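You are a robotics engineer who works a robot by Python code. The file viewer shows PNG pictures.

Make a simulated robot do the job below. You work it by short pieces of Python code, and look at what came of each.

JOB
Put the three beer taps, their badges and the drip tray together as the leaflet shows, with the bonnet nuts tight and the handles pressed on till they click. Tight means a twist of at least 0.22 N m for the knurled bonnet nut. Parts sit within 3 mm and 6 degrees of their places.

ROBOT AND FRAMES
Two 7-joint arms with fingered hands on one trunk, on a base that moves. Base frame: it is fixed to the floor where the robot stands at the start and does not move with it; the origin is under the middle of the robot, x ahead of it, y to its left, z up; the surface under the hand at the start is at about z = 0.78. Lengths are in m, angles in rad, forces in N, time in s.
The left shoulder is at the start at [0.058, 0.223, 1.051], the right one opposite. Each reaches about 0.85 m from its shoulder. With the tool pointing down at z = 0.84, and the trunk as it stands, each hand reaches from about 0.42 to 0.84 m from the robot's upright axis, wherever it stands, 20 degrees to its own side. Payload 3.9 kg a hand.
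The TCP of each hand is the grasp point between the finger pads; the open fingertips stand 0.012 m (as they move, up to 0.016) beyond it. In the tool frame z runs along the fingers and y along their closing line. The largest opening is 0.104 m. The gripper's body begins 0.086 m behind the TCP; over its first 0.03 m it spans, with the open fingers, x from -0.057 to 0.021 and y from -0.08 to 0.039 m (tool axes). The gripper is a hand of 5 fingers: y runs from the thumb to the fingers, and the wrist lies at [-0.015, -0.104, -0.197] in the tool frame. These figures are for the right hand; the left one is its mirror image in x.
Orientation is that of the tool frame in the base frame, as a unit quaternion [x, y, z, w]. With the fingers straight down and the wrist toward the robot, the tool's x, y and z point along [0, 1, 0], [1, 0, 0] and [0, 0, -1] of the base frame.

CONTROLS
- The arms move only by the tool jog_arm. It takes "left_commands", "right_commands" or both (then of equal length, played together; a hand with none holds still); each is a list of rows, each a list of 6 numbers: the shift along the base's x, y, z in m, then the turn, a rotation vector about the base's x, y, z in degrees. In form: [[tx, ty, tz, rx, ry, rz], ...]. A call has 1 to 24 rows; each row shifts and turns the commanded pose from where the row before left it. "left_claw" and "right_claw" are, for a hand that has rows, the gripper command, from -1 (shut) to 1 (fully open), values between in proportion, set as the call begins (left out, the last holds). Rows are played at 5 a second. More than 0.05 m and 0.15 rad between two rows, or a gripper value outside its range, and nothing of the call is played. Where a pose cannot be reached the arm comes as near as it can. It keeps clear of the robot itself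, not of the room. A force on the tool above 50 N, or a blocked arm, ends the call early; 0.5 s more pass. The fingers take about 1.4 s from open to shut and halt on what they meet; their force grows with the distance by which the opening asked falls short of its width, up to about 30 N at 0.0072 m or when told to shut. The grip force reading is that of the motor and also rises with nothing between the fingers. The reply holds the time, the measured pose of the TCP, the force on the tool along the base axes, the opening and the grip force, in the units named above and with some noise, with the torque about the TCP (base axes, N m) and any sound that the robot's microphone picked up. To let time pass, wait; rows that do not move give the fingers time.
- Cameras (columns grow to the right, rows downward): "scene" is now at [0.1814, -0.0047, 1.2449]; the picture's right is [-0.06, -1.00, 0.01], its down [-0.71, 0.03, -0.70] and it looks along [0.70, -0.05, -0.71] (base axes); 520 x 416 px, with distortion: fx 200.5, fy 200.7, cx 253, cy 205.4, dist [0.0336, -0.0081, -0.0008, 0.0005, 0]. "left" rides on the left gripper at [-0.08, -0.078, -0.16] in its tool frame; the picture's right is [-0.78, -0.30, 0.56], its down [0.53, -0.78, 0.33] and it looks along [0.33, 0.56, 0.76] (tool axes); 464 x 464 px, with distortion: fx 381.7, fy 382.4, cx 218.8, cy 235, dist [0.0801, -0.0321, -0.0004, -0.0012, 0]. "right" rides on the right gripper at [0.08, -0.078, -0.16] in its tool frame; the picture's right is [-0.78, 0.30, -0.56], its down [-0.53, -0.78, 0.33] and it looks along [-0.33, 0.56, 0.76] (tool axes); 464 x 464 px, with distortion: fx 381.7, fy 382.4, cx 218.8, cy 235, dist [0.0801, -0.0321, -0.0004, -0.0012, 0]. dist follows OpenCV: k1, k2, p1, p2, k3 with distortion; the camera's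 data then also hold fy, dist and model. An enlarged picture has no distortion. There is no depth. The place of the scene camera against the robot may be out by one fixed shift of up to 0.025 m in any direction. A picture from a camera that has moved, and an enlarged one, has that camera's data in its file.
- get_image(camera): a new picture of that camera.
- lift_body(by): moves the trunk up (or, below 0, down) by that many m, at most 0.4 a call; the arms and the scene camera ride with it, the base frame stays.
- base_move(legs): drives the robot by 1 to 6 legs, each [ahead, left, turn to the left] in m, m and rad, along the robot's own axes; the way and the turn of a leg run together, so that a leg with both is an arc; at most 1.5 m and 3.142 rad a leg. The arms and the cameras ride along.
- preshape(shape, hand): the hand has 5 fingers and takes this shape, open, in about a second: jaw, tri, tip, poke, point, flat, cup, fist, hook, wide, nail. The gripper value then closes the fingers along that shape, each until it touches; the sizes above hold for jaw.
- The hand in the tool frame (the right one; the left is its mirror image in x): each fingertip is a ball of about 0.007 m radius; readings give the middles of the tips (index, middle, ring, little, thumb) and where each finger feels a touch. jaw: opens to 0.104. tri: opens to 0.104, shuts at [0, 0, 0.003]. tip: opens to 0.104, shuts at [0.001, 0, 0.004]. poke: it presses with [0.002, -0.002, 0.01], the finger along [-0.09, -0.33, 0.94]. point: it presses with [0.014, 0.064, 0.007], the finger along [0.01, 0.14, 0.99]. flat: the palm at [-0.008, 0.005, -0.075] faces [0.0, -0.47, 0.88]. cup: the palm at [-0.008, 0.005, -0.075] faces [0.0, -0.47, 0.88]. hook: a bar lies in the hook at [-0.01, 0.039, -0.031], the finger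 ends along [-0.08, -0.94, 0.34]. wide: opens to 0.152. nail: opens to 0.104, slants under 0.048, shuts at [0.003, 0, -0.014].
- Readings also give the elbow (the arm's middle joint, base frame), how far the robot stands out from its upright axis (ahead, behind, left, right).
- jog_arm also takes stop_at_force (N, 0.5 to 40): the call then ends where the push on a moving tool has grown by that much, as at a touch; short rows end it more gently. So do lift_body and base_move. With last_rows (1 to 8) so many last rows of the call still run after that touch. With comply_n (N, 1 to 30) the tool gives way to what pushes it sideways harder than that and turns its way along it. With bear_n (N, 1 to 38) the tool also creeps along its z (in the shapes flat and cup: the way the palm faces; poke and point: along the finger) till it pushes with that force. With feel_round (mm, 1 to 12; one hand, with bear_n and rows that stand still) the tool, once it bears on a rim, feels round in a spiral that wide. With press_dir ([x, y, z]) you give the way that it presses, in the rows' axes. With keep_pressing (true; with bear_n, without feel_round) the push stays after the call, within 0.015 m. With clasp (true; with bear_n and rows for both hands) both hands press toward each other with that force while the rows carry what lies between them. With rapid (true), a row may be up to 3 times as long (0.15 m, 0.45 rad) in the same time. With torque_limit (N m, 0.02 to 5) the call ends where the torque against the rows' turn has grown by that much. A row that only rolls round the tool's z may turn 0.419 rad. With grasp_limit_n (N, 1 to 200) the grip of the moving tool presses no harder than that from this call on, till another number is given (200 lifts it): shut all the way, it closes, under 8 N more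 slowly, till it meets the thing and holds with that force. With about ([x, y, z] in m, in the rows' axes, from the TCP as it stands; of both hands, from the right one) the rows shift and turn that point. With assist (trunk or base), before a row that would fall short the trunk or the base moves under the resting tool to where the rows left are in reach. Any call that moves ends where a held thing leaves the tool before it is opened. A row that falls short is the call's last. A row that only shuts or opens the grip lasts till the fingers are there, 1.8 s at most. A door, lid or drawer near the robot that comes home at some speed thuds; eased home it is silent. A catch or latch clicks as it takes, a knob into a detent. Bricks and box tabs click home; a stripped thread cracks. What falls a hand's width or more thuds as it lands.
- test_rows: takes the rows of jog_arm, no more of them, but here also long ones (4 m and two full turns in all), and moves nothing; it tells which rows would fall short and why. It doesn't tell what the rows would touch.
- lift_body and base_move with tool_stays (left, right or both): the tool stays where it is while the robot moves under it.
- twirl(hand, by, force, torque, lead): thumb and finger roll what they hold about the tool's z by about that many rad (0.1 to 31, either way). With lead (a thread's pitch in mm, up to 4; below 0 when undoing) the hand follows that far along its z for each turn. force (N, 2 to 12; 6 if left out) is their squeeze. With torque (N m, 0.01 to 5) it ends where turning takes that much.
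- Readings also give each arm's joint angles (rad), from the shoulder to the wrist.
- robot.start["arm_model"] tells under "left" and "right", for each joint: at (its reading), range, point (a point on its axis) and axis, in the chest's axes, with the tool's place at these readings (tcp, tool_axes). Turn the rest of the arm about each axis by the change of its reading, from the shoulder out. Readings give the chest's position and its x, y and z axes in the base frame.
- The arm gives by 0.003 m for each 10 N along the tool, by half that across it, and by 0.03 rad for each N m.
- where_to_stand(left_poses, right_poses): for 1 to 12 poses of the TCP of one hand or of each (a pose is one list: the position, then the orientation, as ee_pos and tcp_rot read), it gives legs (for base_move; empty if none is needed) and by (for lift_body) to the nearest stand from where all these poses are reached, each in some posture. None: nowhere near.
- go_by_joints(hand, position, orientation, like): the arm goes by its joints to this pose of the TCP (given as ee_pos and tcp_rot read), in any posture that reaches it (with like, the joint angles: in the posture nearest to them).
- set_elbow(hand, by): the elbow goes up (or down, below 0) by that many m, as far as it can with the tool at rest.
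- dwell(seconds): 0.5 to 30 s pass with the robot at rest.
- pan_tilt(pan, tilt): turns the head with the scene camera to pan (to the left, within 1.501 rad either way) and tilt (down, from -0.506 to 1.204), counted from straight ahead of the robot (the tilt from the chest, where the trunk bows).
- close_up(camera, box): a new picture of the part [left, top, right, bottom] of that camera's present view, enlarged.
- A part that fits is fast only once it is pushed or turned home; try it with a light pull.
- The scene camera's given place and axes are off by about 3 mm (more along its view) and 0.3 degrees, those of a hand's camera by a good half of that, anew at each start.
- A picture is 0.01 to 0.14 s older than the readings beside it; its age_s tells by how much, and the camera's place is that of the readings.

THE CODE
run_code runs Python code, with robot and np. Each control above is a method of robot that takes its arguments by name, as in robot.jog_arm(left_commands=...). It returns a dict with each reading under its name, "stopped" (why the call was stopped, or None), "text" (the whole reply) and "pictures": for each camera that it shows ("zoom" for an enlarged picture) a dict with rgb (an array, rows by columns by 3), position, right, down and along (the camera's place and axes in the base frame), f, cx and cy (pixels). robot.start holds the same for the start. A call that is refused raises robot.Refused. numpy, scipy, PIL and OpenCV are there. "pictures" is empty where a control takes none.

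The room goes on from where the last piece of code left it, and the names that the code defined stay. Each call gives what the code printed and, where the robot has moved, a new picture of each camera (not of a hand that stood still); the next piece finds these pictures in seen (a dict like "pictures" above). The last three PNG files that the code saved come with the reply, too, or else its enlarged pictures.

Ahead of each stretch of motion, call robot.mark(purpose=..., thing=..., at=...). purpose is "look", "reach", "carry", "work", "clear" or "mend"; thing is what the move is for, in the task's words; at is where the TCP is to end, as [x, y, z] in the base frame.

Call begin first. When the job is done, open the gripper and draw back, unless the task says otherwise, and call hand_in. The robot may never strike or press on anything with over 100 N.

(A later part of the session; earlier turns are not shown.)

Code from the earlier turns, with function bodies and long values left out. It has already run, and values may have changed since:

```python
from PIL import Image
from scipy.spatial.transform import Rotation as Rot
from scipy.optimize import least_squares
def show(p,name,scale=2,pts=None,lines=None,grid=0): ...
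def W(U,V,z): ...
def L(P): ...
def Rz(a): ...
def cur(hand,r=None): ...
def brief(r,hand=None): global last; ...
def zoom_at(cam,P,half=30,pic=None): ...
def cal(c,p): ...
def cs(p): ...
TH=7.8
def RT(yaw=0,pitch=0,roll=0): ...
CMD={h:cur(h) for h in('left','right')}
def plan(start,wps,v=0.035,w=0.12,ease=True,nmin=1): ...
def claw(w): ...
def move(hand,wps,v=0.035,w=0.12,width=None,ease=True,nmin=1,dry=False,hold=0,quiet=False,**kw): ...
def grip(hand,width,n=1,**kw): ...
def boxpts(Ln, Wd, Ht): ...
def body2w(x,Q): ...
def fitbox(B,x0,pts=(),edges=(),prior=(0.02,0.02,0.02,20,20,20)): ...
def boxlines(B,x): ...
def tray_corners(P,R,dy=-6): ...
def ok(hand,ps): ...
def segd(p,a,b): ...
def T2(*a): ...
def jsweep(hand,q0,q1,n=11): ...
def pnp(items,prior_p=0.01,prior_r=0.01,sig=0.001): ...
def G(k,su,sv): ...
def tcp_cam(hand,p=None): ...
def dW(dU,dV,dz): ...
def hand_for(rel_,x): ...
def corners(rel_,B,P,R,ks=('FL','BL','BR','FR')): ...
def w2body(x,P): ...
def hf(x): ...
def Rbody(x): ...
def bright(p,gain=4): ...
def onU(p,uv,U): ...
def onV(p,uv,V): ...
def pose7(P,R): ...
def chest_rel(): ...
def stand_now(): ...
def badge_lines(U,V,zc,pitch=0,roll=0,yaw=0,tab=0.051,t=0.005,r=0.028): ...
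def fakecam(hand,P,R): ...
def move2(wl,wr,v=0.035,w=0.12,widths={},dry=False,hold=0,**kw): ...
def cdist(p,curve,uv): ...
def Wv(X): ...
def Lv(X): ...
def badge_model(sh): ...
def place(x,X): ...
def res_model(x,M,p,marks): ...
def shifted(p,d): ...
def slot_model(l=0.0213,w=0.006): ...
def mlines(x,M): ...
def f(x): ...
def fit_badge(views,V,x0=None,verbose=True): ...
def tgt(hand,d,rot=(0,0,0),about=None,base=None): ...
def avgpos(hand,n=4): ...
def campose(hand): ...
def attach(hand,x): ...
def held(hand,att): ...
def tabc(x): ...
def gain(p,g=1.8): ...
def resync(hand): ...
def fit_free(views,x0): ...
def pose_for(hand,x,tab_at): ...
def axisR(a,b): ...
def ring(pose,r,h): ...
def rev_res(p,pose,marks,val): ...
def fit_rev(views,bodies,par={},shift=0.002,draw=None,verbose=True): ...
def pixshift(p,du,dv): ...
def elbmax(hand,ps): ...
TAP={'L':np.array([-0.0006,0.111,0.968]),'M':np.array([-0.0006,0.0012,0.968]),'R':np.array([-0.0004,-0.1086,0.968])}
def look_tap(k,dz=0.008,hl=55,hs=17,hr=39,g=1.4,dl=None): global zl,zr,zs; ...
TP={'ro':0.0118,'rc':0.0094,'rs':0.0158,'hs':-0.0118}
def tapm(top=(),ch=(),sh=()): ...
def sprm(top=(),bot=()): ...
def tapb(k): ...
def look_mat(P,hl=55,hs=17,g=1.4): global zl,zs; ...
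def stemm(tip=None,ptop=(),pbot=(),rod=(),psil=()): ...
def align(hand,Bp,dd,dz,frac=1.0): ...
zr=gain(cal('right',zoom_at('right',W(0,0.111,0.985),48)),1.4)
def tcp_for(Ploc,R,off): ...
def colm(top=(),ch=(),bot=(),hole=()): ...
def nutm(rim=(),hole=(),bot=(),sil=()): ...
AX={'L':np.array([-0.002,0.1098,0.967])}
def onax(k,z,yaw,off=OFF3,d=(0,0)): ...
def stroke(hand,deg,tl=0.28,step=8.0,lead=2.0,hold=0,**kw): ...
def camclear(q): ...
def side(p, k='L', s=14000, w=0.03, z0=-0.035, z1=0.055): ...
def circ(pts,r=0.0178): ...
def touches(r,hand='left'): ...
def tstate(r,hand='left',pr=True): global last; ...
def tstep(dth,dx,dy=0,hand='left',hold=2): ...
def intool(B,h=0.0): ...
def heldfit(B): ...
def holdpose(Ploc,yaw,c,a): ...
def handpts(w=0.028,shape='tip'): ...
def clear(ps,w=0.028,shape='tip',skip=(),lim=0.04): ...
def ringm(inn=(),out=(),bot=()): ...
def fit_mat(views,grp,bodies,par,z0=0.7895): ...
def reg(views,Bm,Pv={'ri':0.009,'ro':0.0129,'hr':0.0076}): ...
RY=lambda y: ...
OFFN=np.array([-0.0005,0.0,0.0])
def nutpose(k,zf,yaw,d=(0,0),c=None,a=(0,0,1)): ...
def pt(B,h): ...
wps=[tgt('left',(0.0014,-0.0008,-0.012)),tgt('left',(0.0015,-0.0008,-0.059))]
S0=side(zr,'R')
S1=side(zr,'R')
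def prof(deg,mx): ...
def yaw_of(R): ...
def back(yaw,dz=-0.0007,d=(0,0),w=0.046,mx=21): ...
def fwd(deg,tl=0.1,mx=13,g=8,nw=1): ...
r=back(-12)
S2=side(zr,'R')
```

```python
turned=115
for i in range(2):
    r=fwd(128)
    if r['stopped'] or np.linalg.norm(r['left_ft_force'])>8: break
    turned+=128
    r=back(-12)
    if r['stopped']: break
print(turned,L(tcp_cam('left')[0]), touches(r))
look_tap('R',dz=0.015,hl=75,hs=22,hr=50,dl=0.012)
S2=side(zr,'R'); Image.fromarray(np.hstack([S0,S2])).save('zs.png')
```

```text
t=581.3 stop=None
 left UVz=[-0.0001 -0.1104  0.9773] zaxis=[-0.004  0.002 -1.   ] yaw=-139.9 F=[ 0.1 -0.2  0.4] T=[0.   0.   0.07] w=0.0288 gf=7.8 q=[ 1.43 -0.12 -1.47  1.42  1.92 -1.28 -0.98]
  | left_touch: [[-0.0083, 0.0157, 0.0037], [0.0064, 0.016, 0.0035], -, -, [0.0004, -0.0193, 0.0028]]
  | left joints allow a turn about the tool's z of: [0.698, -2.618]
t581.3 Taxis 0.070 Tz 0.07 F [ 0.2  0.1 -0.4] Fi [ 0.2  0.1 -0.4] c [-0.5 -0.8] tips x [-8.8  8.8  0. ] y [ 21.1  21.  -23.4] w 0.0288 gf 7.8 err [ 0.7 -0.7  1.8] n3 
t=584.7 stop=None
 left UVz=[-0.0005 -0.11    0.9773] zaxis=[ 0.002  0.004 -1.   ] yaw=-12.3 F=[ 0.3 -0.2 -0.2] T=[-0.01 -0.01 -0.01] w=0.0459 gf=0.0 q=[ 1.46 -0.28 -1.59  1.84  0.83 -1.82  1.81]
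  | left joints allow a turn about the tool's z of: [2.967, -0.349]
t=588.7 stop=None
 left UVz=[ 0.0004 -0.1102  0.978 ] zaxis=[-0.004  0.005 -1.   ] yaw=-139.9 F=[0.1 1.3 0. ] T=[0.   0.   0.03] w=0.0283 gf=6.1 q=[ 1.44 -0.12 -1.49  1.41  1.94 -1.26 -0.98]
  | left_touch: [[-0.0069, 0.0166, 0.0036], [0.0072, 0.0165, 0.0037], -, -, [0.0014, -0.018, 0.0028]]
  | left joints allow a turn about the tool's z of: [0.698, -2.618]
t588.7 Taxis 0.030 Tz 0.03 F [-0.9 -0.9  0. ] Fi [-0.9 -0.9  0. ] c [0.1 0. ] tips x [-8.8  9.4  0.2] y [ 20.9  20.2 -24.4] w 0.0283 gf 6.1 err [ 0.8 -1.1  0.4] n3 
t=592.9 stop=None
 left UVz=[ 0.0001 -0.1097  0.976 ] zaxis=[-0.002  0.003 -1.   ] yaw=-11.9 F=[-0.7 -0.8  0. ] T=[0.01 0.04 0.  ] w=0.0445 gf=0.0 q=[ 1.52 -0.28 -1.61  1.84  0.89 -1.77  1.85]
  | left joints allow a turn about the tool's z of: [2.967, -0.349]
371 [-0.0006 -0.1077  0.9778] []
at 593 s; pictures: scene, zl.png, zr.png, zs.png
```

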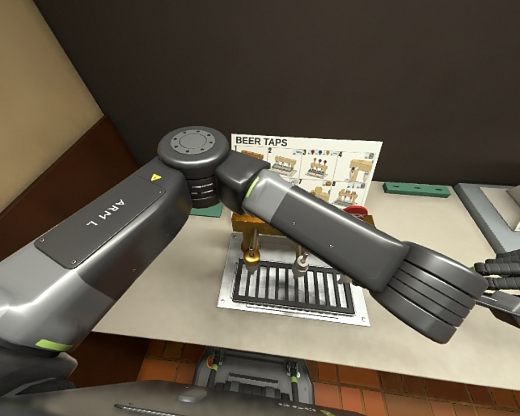

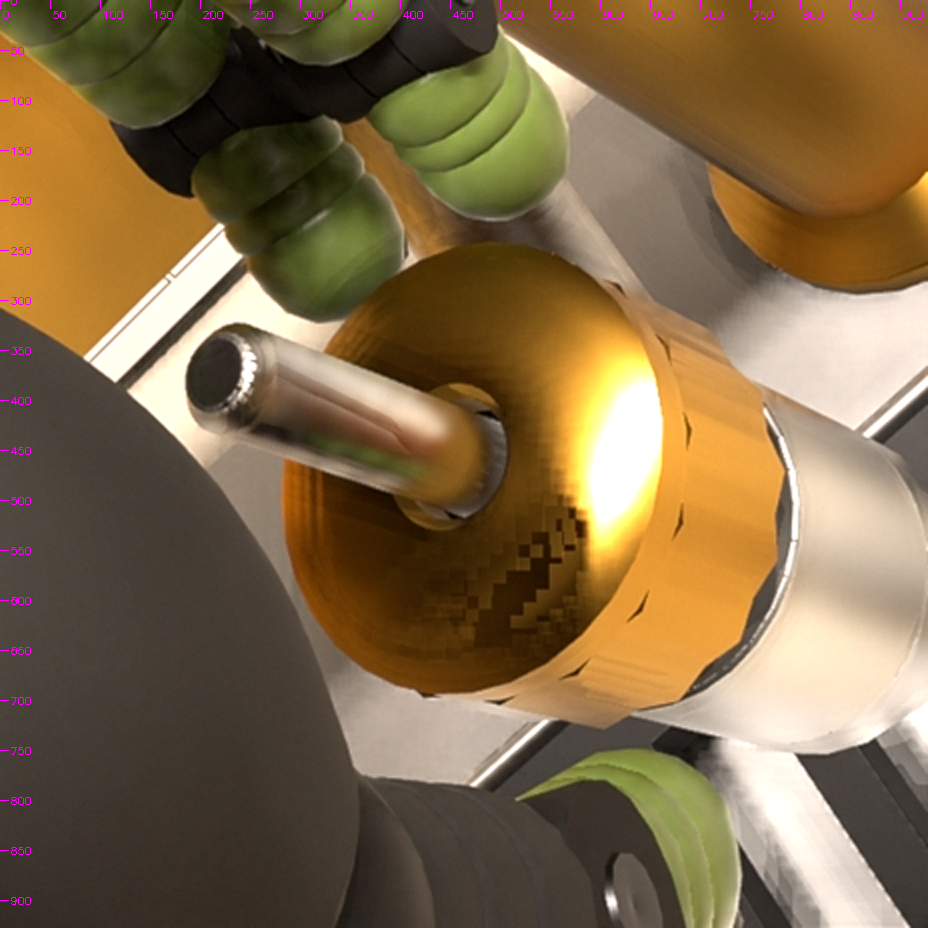

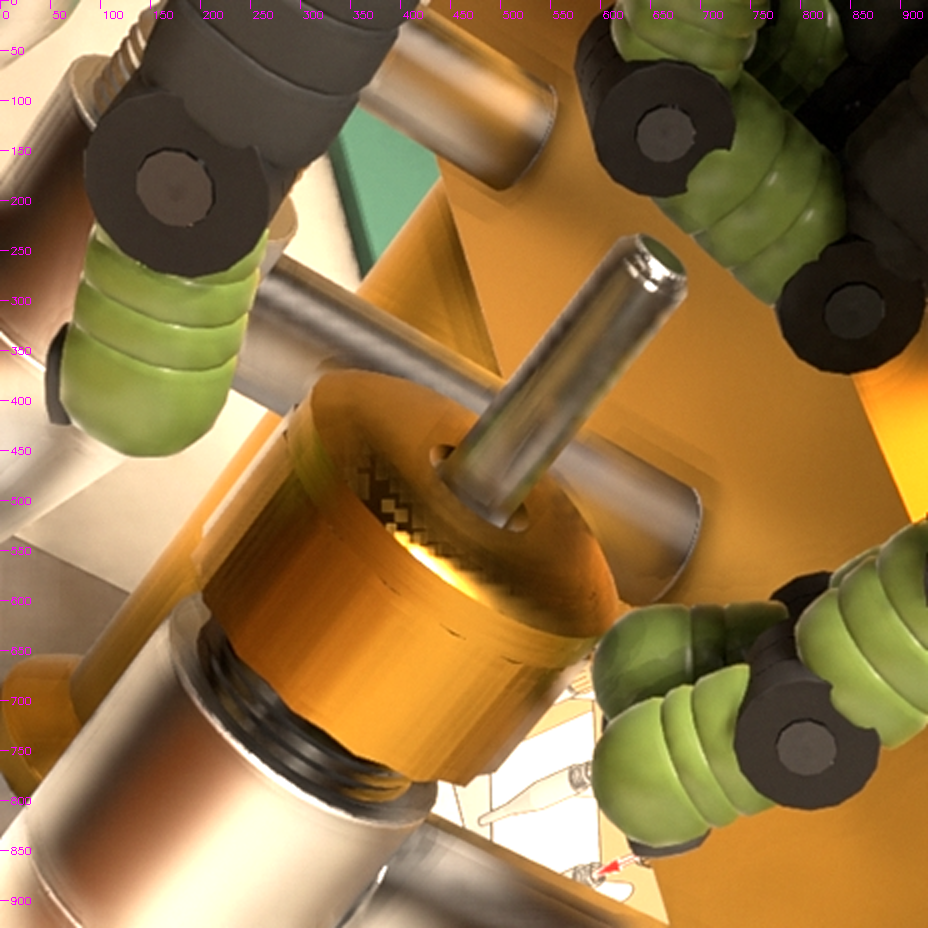

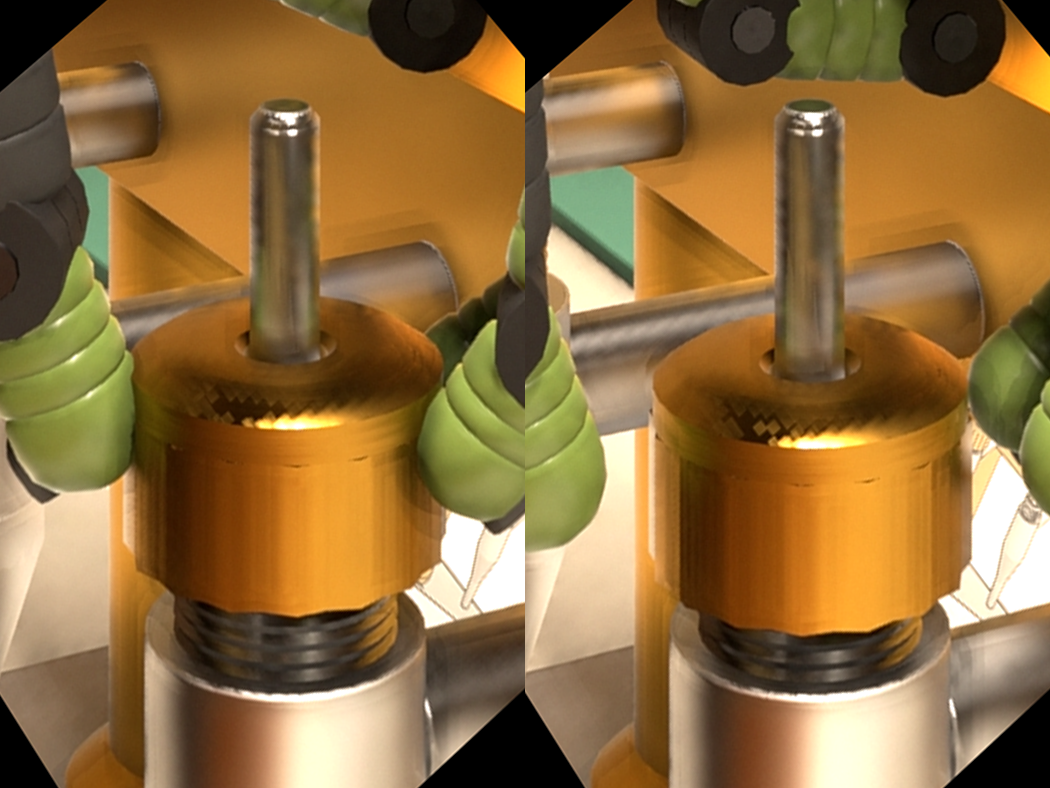

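```python
for i in range(4):
    r=fwd(128)
    if r['stopped'] or np.linalg.norm(r['left_ft_force'])>8: break
    turned+=128
    r=back(-12,dz=-0.0006)
    if r['stopped']: break
print(turned,L(tcp_cam('left')[0]), touches(r))
look_tap('R',dz=0.015,hl=75,hs=22,hr=50,dl=0.012)
S2=side(zr,'R'); Image.fromarray(np.hstack([S0,S2])).save('zs.png')
```

```text
t=596.2 stop=None
 left UVz=[ 0.0007 -0.1106  0.9754] zaxis=[-0.005  0.003 -1.   ] yaw=-140.3 F=[ 0.2 -1.3  0.3] T=[-0.01  0.01  0.01] w=0.0258 gf=7.8 q=[ 1.43 -0.12 -1.47  1.41  1.92 -1.28 -0.98]
  | left_touch: [[-0.0081, 0.0159, 0.005], [0.0068, 0.0157, 0.0036], -, -, [0.0009, -0.0185, 0.0028]]
  | left joints allow a turn about the tool's z of: [0.698, -2.618]
t596.2 Taxis 0.010 Tz 0.01 F [ 1.2  0.7 -0.3] Fi [ 1.2  0.7 -0.3] c [-0.8 -0.5] tips x [-8.8  9.2  0.4] y [ 19.7  21.  -23.1] w 0.0258 gf 7.8 err [ 1.3 -1.2  2.3] n3 
t=599.2 stop=None
 left UVz=[ 0.0011 -0.1102  0.9754] zaxis=[-0.    -0.003 -1.   ] yaw=-12.1 F=[-0.2  0.1  1.3] T=[-0.02 -0.01  0.04] w=0.0453 gf=0.1 q=[ 1.48 -0.28 -1.59  1.84  0.84 -1.8   1.82]
  | left joints allow a turn about the tool's z of: [2.967, -0.349]
t=602.5 stop=None
 left UVz=[-0.     -0.1101  0.9764] zaxis=[-0.003 -0.001 -1.   ] yaw=-140.4 F=[-2.  -1.2  0.3] T=[0.   0.01 0.  ] w=0.0289 gf=8.2 q=[ 1.44 -0.12 -1.49  1.41  1.94 -1.26 -1.  ]
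  | left_touch: [[-0.0073, 0.0169, 0.0039], [0.0074, 0.018, 0.0052], -, -, [-0.0004, -0.0175, 0.0033]]
  | left joints allow a turn about the tool's z of: [0.698, -2.618]
t602.5 Taxis 0.003 Tz 0.00 F [-0.3  2.3 -0.3] Fi [-0.3  2.3 -0.3] c [1.  0.9] tips x [-7.3  7.7  0.3] y [ 21.4  21.5 -22.3] w 0.0289 gf 8.2 err [ 0.5 -0.9  0.7] n3 
t=605.7 stop=None
 left UVz=[-0.0006 -0.1086  0.9751] zaxis=[ 0.004  0.001 -1.   ] yaw=-12.3 F=[-0.5  0.3  0.3] T=[-0.01 -0.02  0.01] w=0.0461 gf=0.1 q=[ 1.51 -0.28 -1.62  1.85  0.86 -1.78  1.85]
  | left joints allow a turn about the tool's z of: [2.967, -0.349]
t=609.4 stop=None
 left UVz=[-0.     -0.111   0.9739] zaxis=[-0.003 -0.001 -1.   ] yaw=-140.1 F=[ 1.  -3.1  0.6] T=[0.01 0.02 0.04] w=0.0297 gf=7.6 q=[ 1.45 -0.12 -1.49  1.41  1.94 -1.26 -0.99]
  | left_touch: [[-0.0084, 0.0174, 0.0031], [0.0058, 0.0177, 0.0039], -, -, [-0.0003, -0.0182, 0.0022]]
  | left joints allow a turn about the tool's z of: [0.698, -2.618]
t609.4 Taxis 0.037 Tz 0.04 F [ 3.   1.2 -0.6] Fi [ 3.   1.2 -0.6] c [-0.9  0.6] tips x [-8.4  9.  -0.4] y [ 21.2  21.1 -23.6] w 0.0297 gf 7.6 err [ 1.2 -0.3  2.6] n3 
t=612.5 stop=None
 left UVz=[ 0.0007 -0.11    0.9738] zaxis=[-0.002 -0.001 -1.   ] yaw=-11.8 F=[ 0.  -0.4  0. ] T=[0.01 0.01 0.  ] w=0.0462 gf=0.0 q=[ 1.5  -0.28 -1.6   1.84  0.87 -1.79  1.85]
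  | left joints allow a turn about the tool's z of: [2.967, -0.349]
t=616.3 stop=None
 left UVz=[ 0.0015 -0.1104  0.9733] zaxis=[-0.003  0.004 -1.   ] yaw=-140.1 F=[-1.  -2.7 -0.8] T=[0.02 0.01 0.05] w=0.0301 gf=8.1 q=[ 1.44 -0.12 -1.48  1.41  1.93 -1.27 -0.99]
  | left_touch: [[-0.0077, 0.0173, 0.0037], [0.0069, 0.0164, 0.0036], -, -, [-0.0008, -0.0175, 0.0019]]
  | left joints allow a turn about the tool's z of: [0.698, -2.618]
t616.3 Taxis 0.046 Tz 0.05 F [1.4 2.5 0.8] Fi [1.4 2.5 0.8] c [-1.3  0.5] tips x [-8.5  8.7  0.1] y [ 21.7  22.4 -22.9] w 0.0301 gf 8.1 err [ 1.7 -1.8  2.6] n3 
t=619.5 stop=None
 left UVz=[ 0.0012 -0.1099  0.9736] zaxis=[ 0.004  0.001 -1.   ] yaw=-12.1 F=[ 1.   0.1 -0.3] T=[-0.01 -0.02  0.  ] w=0.0455 gf=0.0 q=[ 1.46 -0.28 -1.59  1.84  0.82 -1.82  1.82]
  | left joints allow a turn about the tool's z of: [2.967, -0.349]
883 [-0.0004 -0.1083  0.9751] []
at 619 s; pictures: scene, zl.png, zr.png, zs.png
```

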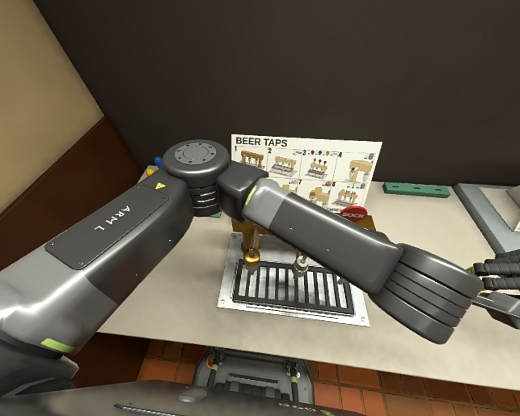

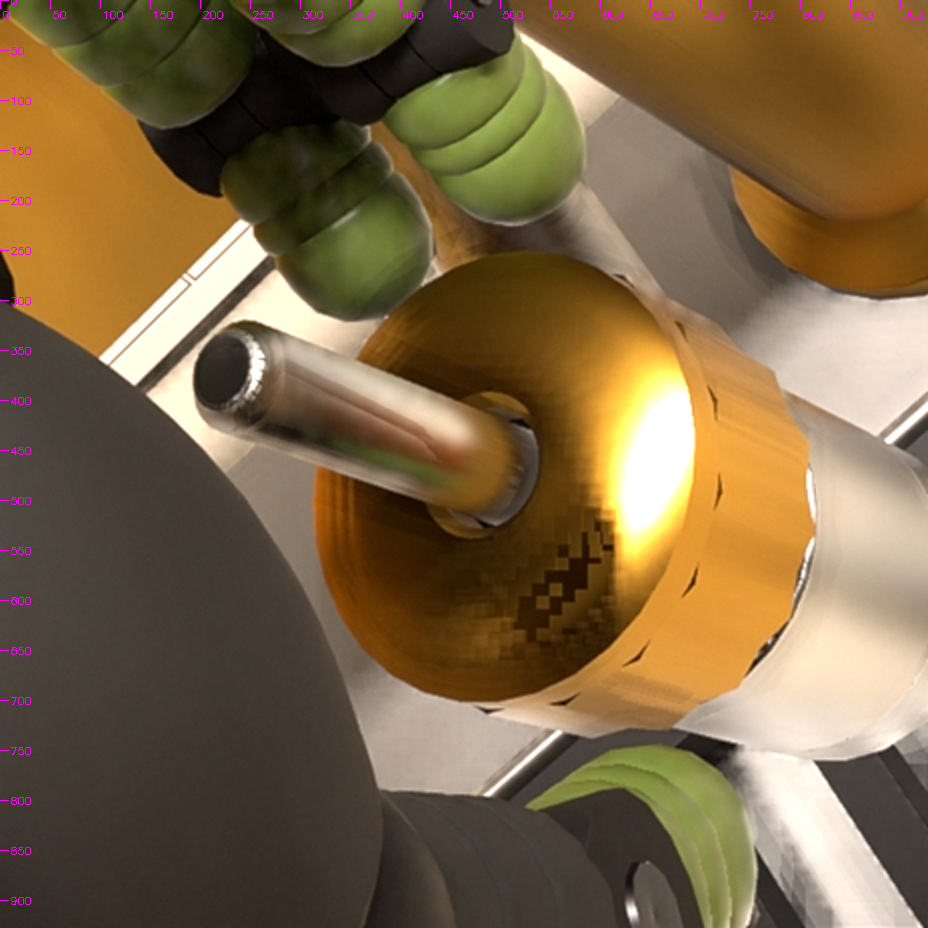

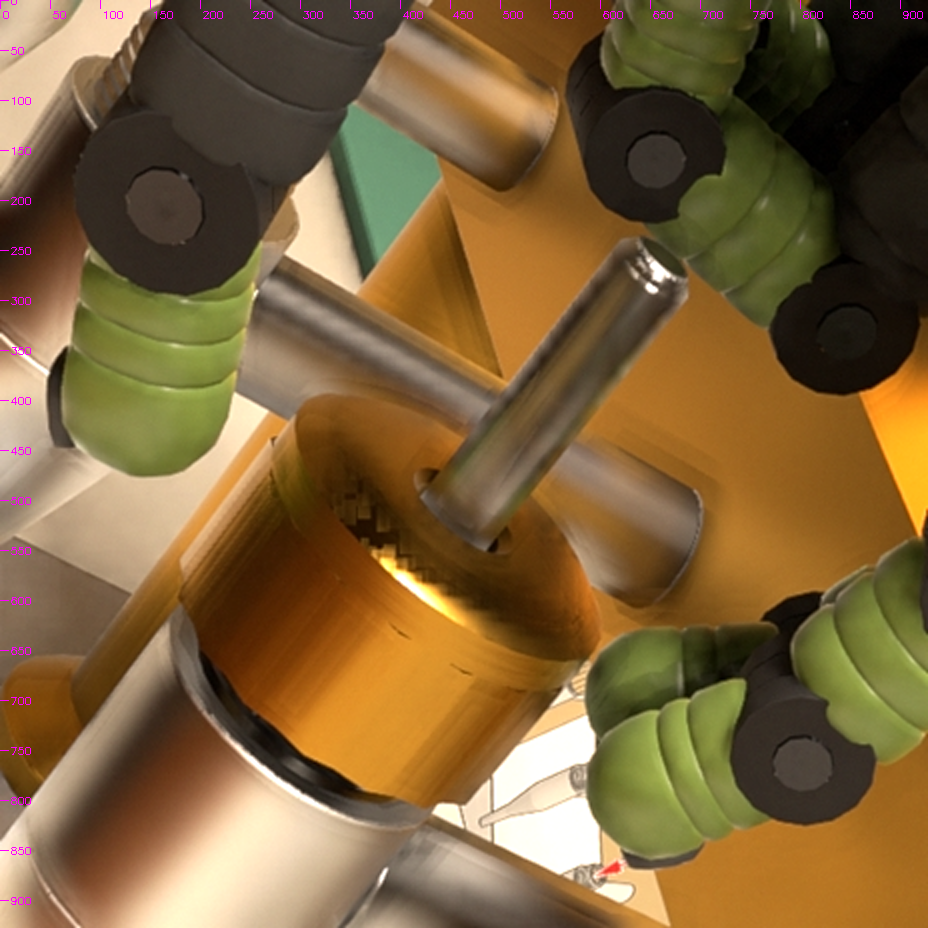

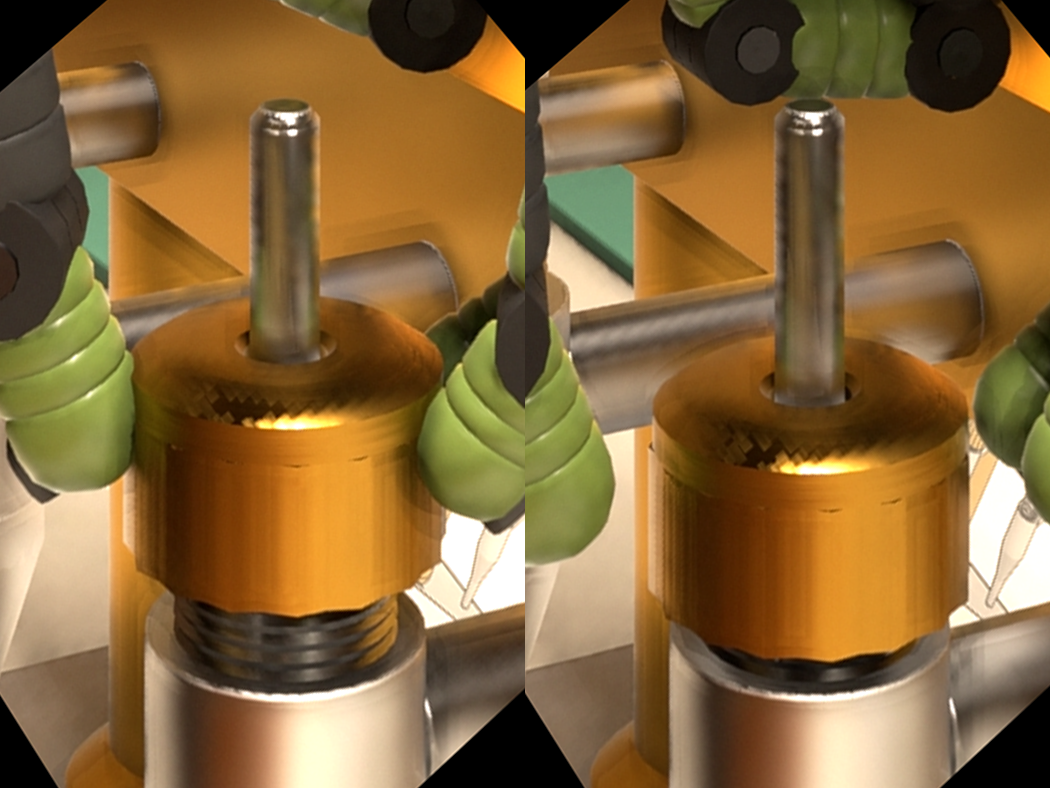

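```python
mr={'n':nutm(hole=[(420,470),(414,485),(432,518),(470,545),(500,554),(512,545)],bot=[(180,600),(197,647),(235,702),(295,753),(363,793),(430,808),(465,803)],sil=[(183,565),(270,450),(470,795),(550,695)]),
    't':tapm(sh=[(172,640),(178,675),(205,720),(250,765),(300,800),(350,822),(390,829),(420,822)])}
a=AX['R']
bod={'n':([a[0],a[1],0.96,0,0],[.005,.005,.005,1e-4,1e-4]),'t':([a[0],a[1],0.967,0,0],[.005,.005,.005,1e-4,1e-4])}
def fit_gap(p,mn,mt,a):
    def f(x):
        Bn=np.r_[x[0],x[1],x[2]+x[3],0,0]; Bt=np.r_[x[0],x[1],x[2],0,0]
        return np.r_[rev_res(p,Bn,mn,lambda v:v),rev_res(p,Bt,mt,lambda v:v),(x[:3]-a)/0.005]
    s=least_squares(f,np.r_[a,-0.007],x_scale=0.001,loss='soft_l1',f_scale=2)
    print('axis',np.round(s.x[:3],4),'foot below mouth %.2f mm, gap %.2f mm'%(-s.x[3]*1e3,(s.x[3]-TP['hs'])*1e3),'rms',np.sqrt(np.mean(s.fun**2)).round(2)); return s.x
x=fit_gap(zr,mr['n'],mr['t'],a); print(TP)
zL=gain(cal('right',zoom_at('right',W(*TAP['L']),39)),1.4); show(zL,'zL.png',2,grid=50)
```

```text
axis [ 0.0022 -0.1091  0.9625] foot below mouth 6.33 mm, gap 5.47 mm rms 1.88
{'ro': 0.0118, 'rc': 0.0094, 'rs': 0.0158, 'hs': -0.0118}
at 619 s; pictures: zL.png
```

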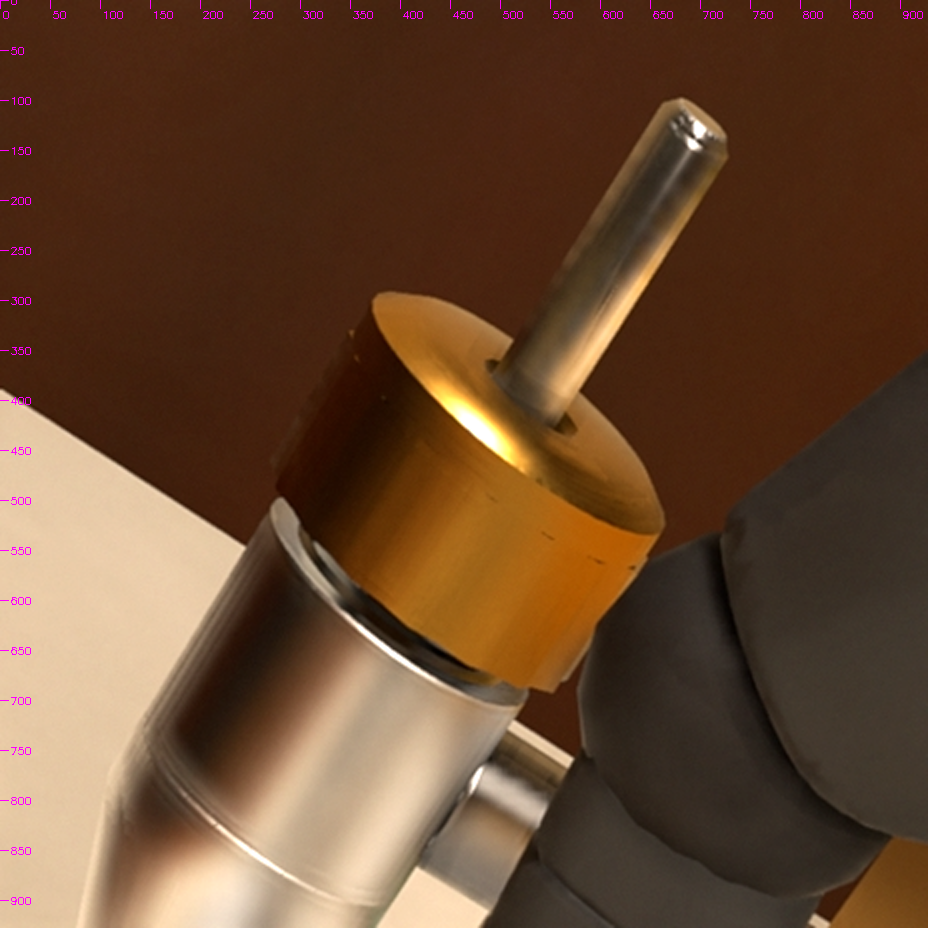

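```python
mn=nutm(hole=[(487,361),(492,373),(520,405),(555,430),(575,435),(576,425)],bot=[(274,470),(278,490),(305,530),(355,585),(415,632),(475,668),(525,688),(555,692)],sil=[(345,340),(290,430),(570,675),(640,570)])
mt=tapm(sh=[(271,512),(280,540),(315,585),(370,635),(430,678),(485,703),(515,706),(527,698)])
x=fit_gap(zL,mn,mt,AX['L'])
```

```text
axis [-0.0002  0.1062  0.9643] foot below mouth 7.78 mm, gap 4.02 mm rms 1.12
at 619 s; pictures: none, as the robot has not moved
```

```python
r=fwd(128)
if not r['stopped']:
    turned+=128
    r=back(-12,dz=-0.0003)
    r=fwd(128,tl=0.1,mx=6.2)
print(turned,yaw_of(cur('left')[1]),L(tcp_cam('left')[0]), touches(r))
look_tap('R',dz=0.015,hl=75,hs=22,hr=50,dl=0.012)
S2=side(zr,'R'); Image.fromarray(np.hstack([S0,S2])).save('zs.png')
```

```text
t=623.2 stop=None
 left UVz=[ 0.0002 -0.111   0.9731] zaxis=[-0.003 -0.001 -1.   ] yaw=-140.5 F=[ 0.9 -2.  -0.2] T=[-0.03  0.    0.06] w=0.0290 gf=7.6 q=[ 1.44 -0.12 -1.49  1.41  1.94 -1.26 -1.  ]
  | left_touch: [[-0.0068, 0.0179, 0.0039], [0.0054, 0.0166, 0.004], -, -, [0.0, -0.0182, 0.0034]]
  | left joints allow a turn about the tool's z of: [0.698, -2.618]
t623.2 Taxis 0.058 Tz 0.06 F [2.2 0.6 0.2] Fi [2.2 0.6 0.2] c [-2.   0.2] tips x [-8.6  8.8  0.2] y [ 21.6  21.3 -22.7] w 0.0290 gf 7.6 err [ 1.3 -0.5  2.2] n3 
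t=626.4 stop=None
 left UVz=[ 0.0003 -0.1081  0.974 ] zaxis=[-0.001  0.002 -1.   ] yaw=-12.1 F=[-0.3 -0.3 -0.1] T=[ 0.    0.01 -0.02] w=0.0458 gf=0.0 q=[ 1.49 -0.28 -1.61  1.84  0.86 -1.78  1.84]
  | left joints allow a turn about the tool's z of: [2.967, -0.349]
t=631.6 stop=stopped in row 19 (left hand): the torque grew by the amount asked; the commanded pose is now the measured one
 left UVz=[ 0.001 -0.111  0.973] zaxis=[-0.005 -0.005 -1.   ] yaw=-112.6 F=[ 0.1 -1.6 -0.2] T=[ 0.01 -0.    0.1 ] w=0.0273 gf=8.0 q=[ 1.48 -0.   -1.54  1.66  1.68 -0.99 -0.37]
  | left_touch: [[-0.0083, 0.0165, 0.0051], [0.0072, 0.0165, 0.0032], -, -, [-0.0017, -0.0175, 0.0035]]
  | left joints allow a turn about the tool's z of: [1.222, -2.094]
  | stopped in row 19 (left hand): the torque grew by the amount asked; the commanded pose is now the measured one
t631.6 Taxis 0.099 Tz 0.10 F [0.7 1.5 0.2] Fi [0.7 1.5 0.2] c [-0.6  0.4] tips x [-9.3  9.   0.2] y [ 21.2  20.  -23.4] w 0.0273 gf 8.0 err [0. 0. 0.] n3 stopped in row 19 (left hand): the torque grew by the amount asked; the commanded pose is now the measured one
1011 -112.61777706824489 [ 0.0008 -0.1119  0.9754] [[-0.0083, 0.0165, 0.0051], [0.0072, 0.0165, 0.0032], [-0.0017, -0.0175, 0.0035]]
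at 632 s; pictures: scene, left, zl.png, zr.png, zs.png
```

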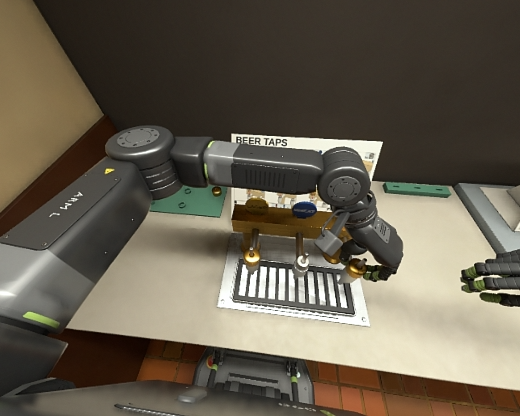

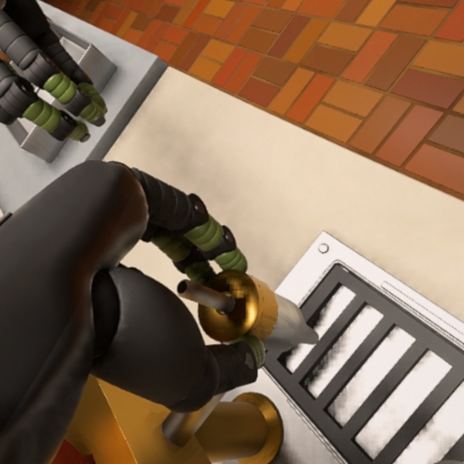

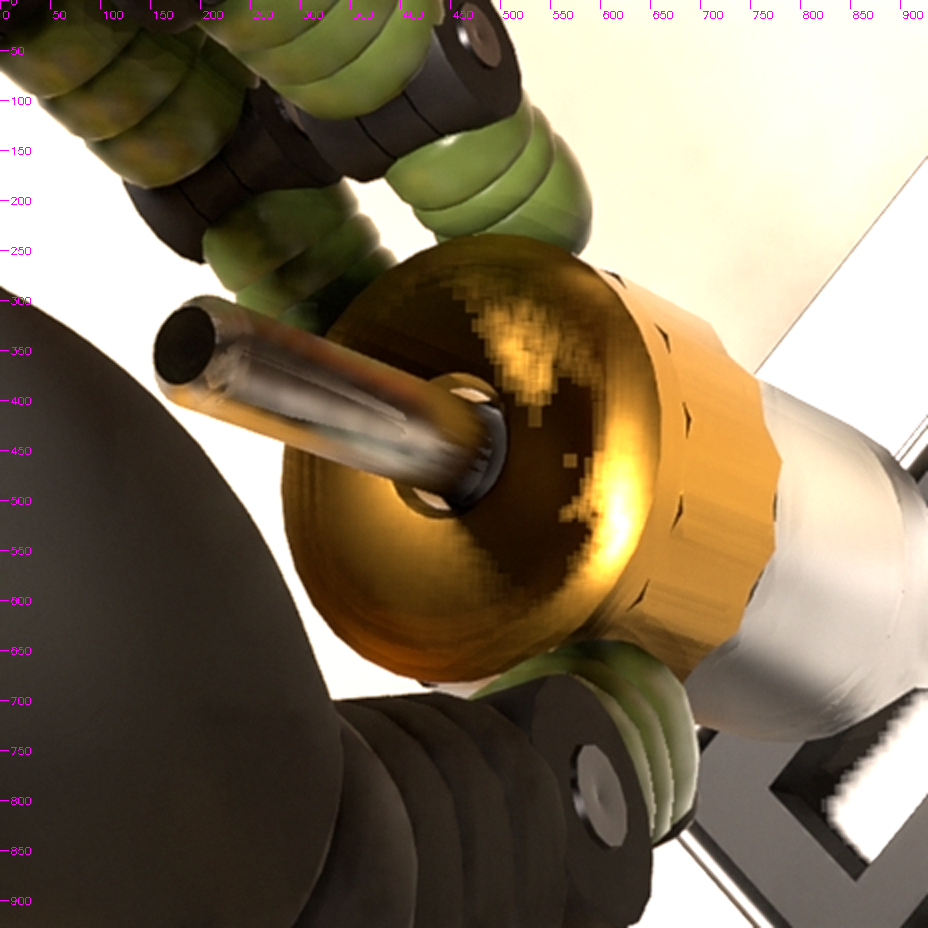

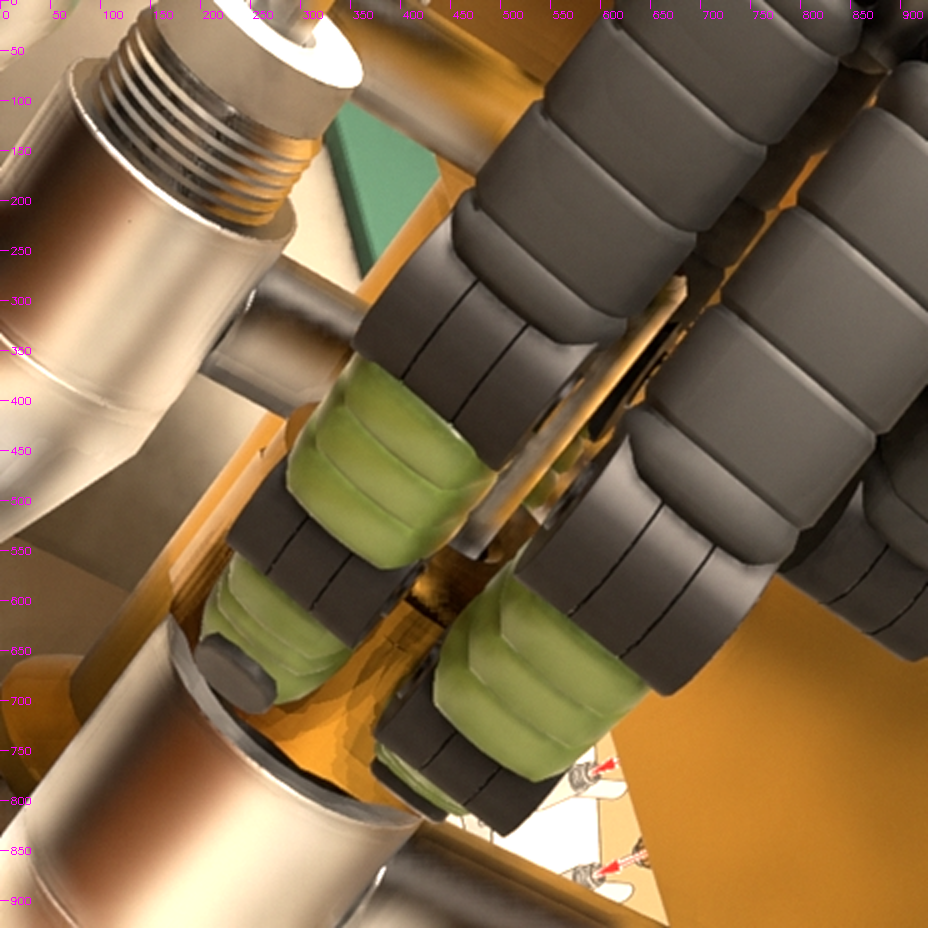

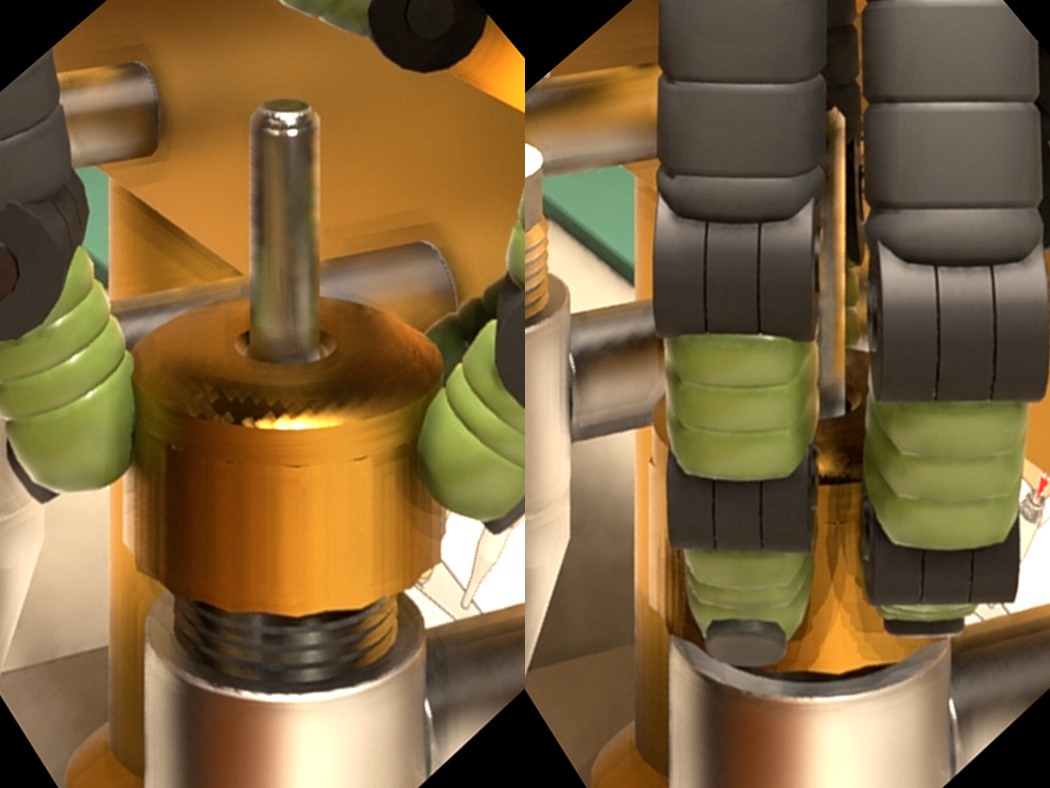

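```python
robot.mark(purpose='work',thing='tighten the bonnet nut of the right tap',at=[float(x) for x in CMD['left'][0]])
r=grip('left',0.0,n=2,grasp_limit_n=22); s0=tstate(r)
if s0['n']==3 and np.linalg.norm(s0['F'])<7:
    r=stroke('left',14,tl=max(0.1,0.3-s0['T']),step=2.0,lead=0); s1=tstate(r)
```

```text
t=632.4 stop=None
 left UVz=[ 0.0012 -0.1109  0.9726] zaxis=[-0.005 -0.003 -1.   ] yaw=-112.5 F=[-0.7 -0.1  0.6] T=[ 0.01 -0.    0.1 ] w=0.0263 gf=22.1 q=[ 1.48 -0.   -1.54  1.66  1.68 -0.99 -0.37]
  | left_mean force: [-0.09, -0.64, -0.03]
  | left_touch: [[-0.0078, 0.0162, 0.0041], [0.0067, 0.0161, 0.0027], -, -, [-0.0003, -0.0177, 0.003]]
  | right_mean force: [0.16, 0.18, -0.18]
  | left joints allow a turn about the tool's z of: [1.222, -2.094]
t632.4 Taxis 0.100 Tz 0.10 F [0.1 0.6 0. ] Fi [-0.6  0.4 -0.6] c [-0.7 -0. ] tips x [-9.   8.5 -0.3] y [ 20.5  19.7 -23.1] w 0.0263 gf 22.1 err [ 0.1 -0.2  0.4] n3 
t=635.4 stop=stopped in row 7 (left hand): the torque grew by the amount asked; the commanded pose is now the measured one
 left UVz=[ 0.0011 -0.1109  0.9725] zaxis=[-0.001 -0.002 -1.   ] yaw=-123.2 F=[ 0.8 -0.4 -1. ] T=[-0.04 -0.    0.21] w=0.0260 gf=22.4 q=[ 1.44 -0.04 -1.5   1.56  1.79 -1.1  -0.63]
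  | left_touch: [[-0.008, 0.017, 0.0043], [0.0064, 0.0165, 0.0028], -, -, [0.0008, -0.0179, 0.0031]]
  | left joints allow a turn about the tool's z of: [1.047, -2.269]
  | stopped in row 7 (left hand): the torque grew by the amount asked; the commanded pose is now the measured one
t635.4 Taxis 0.210 Tz 0.21 F [ 0.9 -0.1  1. ] Fi [ 0.9 -0.1  1. ] c [-1.2  0.2] tips x [-9.   8.5 -0.2] y [ 20.5  19.7 -22.8] w 0.0260 gf 22.4 err [0. 0. 0.] n3 stopped in row 7 (left hand): the torque grew by the amount asked; the commanded pose is now the measured one
at 635 s; pictures: scene, left
```

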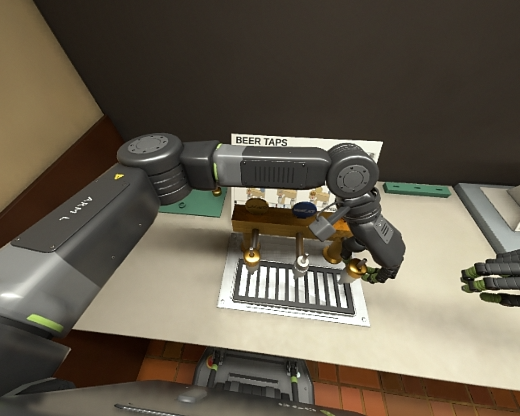

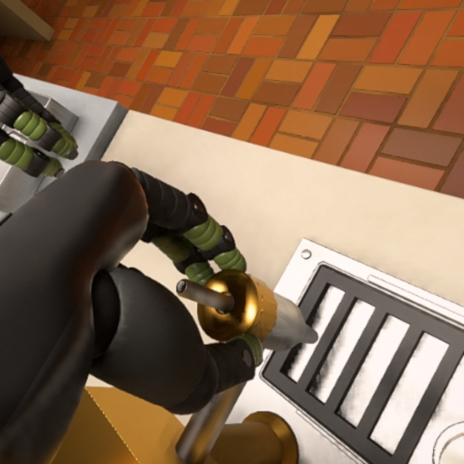

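```python
r=stroke('left',5,tl=0.18,step=1.7,lead=0,hold=3); s1=tstate(r)
print([l for l in r['text'].split('\n') if 'left' in l and ('torque' in l or 'mean' in l)])
```

```text
t=637.7 stop=None
 left UVz=[ 0.001  -0.1109  0.9726] zaxis=[-0.003 -0.001 -1.   ] yaw=-128.4 F=[-0.2 -1.2  1.1] T=[-0.06 -0.02  0.33] w=0.0260 gf=22.0 q=[ 1.43 -0.06 -1.49  1.52  1.83 -1.15 -0.74]
  | left_mean force: [0.54, -1.29, 0.15]
  | left_touch: [[-0.0068, 0.0171, 0.0039], [0.0077, 0.0157, 0.0034], -, -, [0.0006, -0.0182, 0.0031]]
  | right_mean force: [0.03, 0.09, 0.05]
  | left joints allow a turn about the tool's z of: [0.873, -2.443]
t637.7 Taxis 0.329 Tz 0.33 F [ 1.1  0.8 -0.1] Fi [ 0.6  1.  -1.1] c [-0.9 -0. ] tips x [-9.  10.7 -0.2] y [ 20.5  19.1 -22.8] w 0.0260 gf 22.0 err [-0.1  0.1 -0.1] n3 
['left_mean force: [0.54, -1.29, 0.15]', 'left_torque: [-0.06, -0.03, 0.33]']
at 638 s; pictures: scene, left
```

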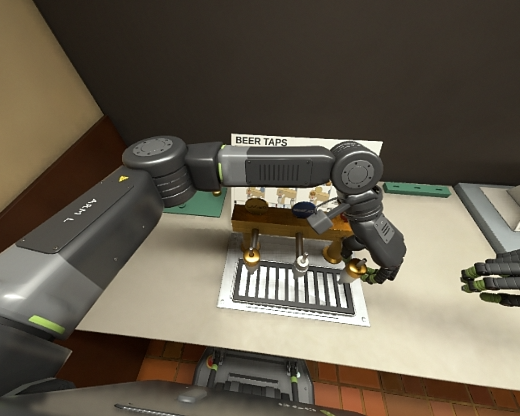

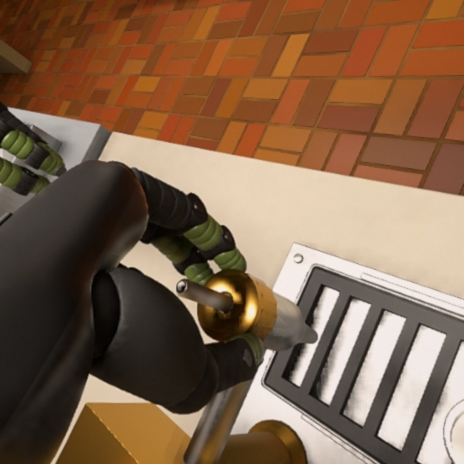

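```python
zs=gain(cs(zoom_at('scene',W(0.32,0.287,0.80),17)),1.4); show(zs,'zs.png',2,grid=50)
```

```text
at 638 s; pictures: zs.png
```

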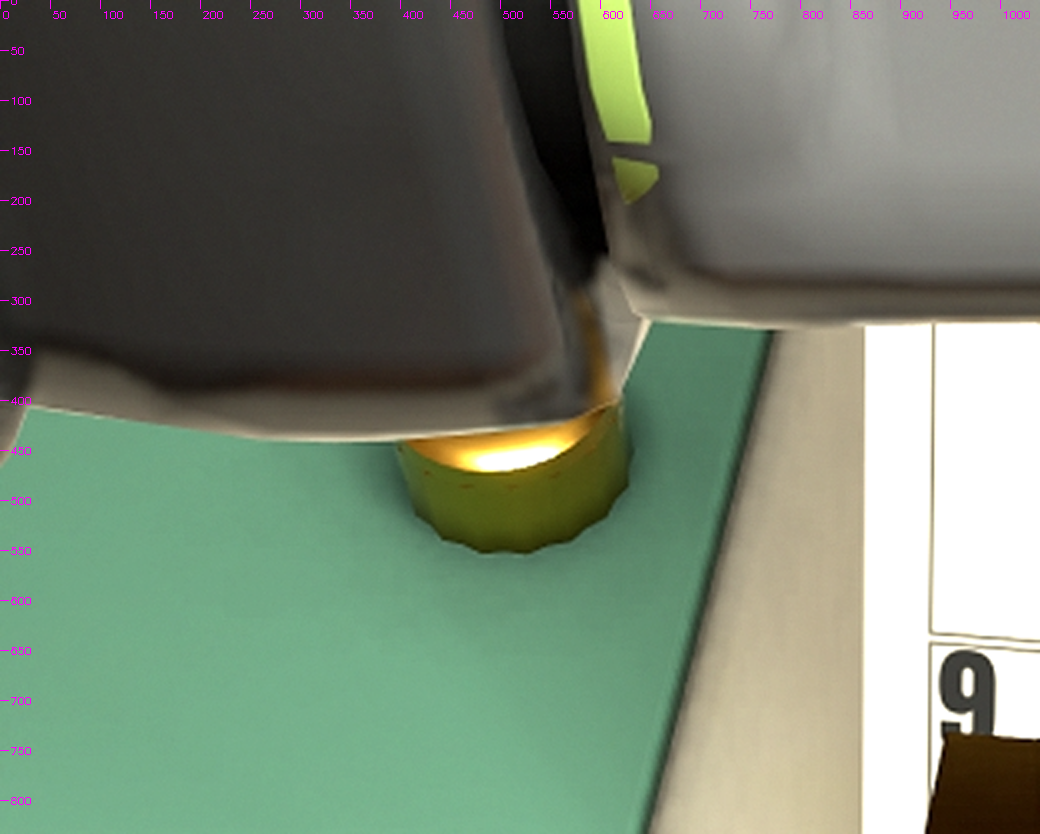

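```python
ms=nutm(rim=[(410,445),(440,464),(490,472),(540,465),(580,445),(610,412)],bot=[(415,515),(442,540),(481,553),(528,554),(573,542),(608,518),(630,487)])
Bq,_,_=fit_rev([(shifted(zs,np.array([-0.0026,-0.003,0.0022])),{'n':ms})],{'n':([0.32,0.287,0.7908,0,0],[0.01,0.01,0.0001,1e-4,1e-4])})
Pn=Bq['n'][:2]+[0.0002,0.0003]
l0=L(CMD['left'][0]); R=RT(-50)
wps=[(W(l0[0],l0[1],1.0),RT(-127)),
     (W(l0[0],l0[1]+0.004,1.04),RT(-122)),
     (W(0.005,-0.03,1.066),RT(-108)),
     (W(0.025,0.08,1.07),RT(-92)),
     (W(0.075,0.19,1.066),RT(-72)),
     (W(0.18,0.275,1.01),RT(-56)),
     (W(0.295,0.297,0.915),RT(-50)),
     (tcp_for((Pn[0],Pn[1]+0.001,0.85),R,OFFN),R)]
ps=plan(CMD['left'],wps,0.033,0.12); print(len(ps), ok('left',ps), elbmax('left',ps), clear(ps,0.052,'tri'))
H,Hr,nm=handpts(0.052,'tri')
for P_,R_ in ps[-10:]:
    X=Lv(H@R_.T+P_); j=np.argmin(np.where(X[:,0]>0.2,X[:,1]-Hr,9)); print(np.round(L(P_),3),nm[j],np.round(X[j],3),round(X[j,1]-Hr[j],3))
```

```text
n [0.3186 0.2859 0.7908] lean deg [-0. -0.]
{} shifts [] rms 1.36
elbow V max 0.581 (worst posture 0.582)
25 True 0.5818803245602038 {'rodR': (0.02, 'ring', 0), 'bY': (0.017, 'middle', 11), 'bR': (0.032, 'body', 0)}
[0.15  0.26  1.029] little [0.203 0.258 1.084] 0.248
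[0.175 0.273 1.013] middle [0.205 0.243 1.028] 0.234
[0.2   0.282 0.997] index [0.216 0.242 1.012] 0.233
[0.227 0.289 0.979] index [0.244 0.25  0.994] 0.241
[0.254 0.294 0.959] index [0.273 0.256 0.974] 0.247
[0.278 0.297 0.937] index [0.297 0.259 0.952] 0.25
[0.296 0.297 0.913] index [0.316 0.259 0.928] 0.25
[0.309 0.294 0.885] index [0.329 0.256 0.9  ] 0.247
[0.317 0.29  0.861] index [0.337 0.252 0.876] 0.243
[0.319 0.288 0.85 ] index [0.339 0.25  0.865] 0.241
at 638 s; pictures: scene
```

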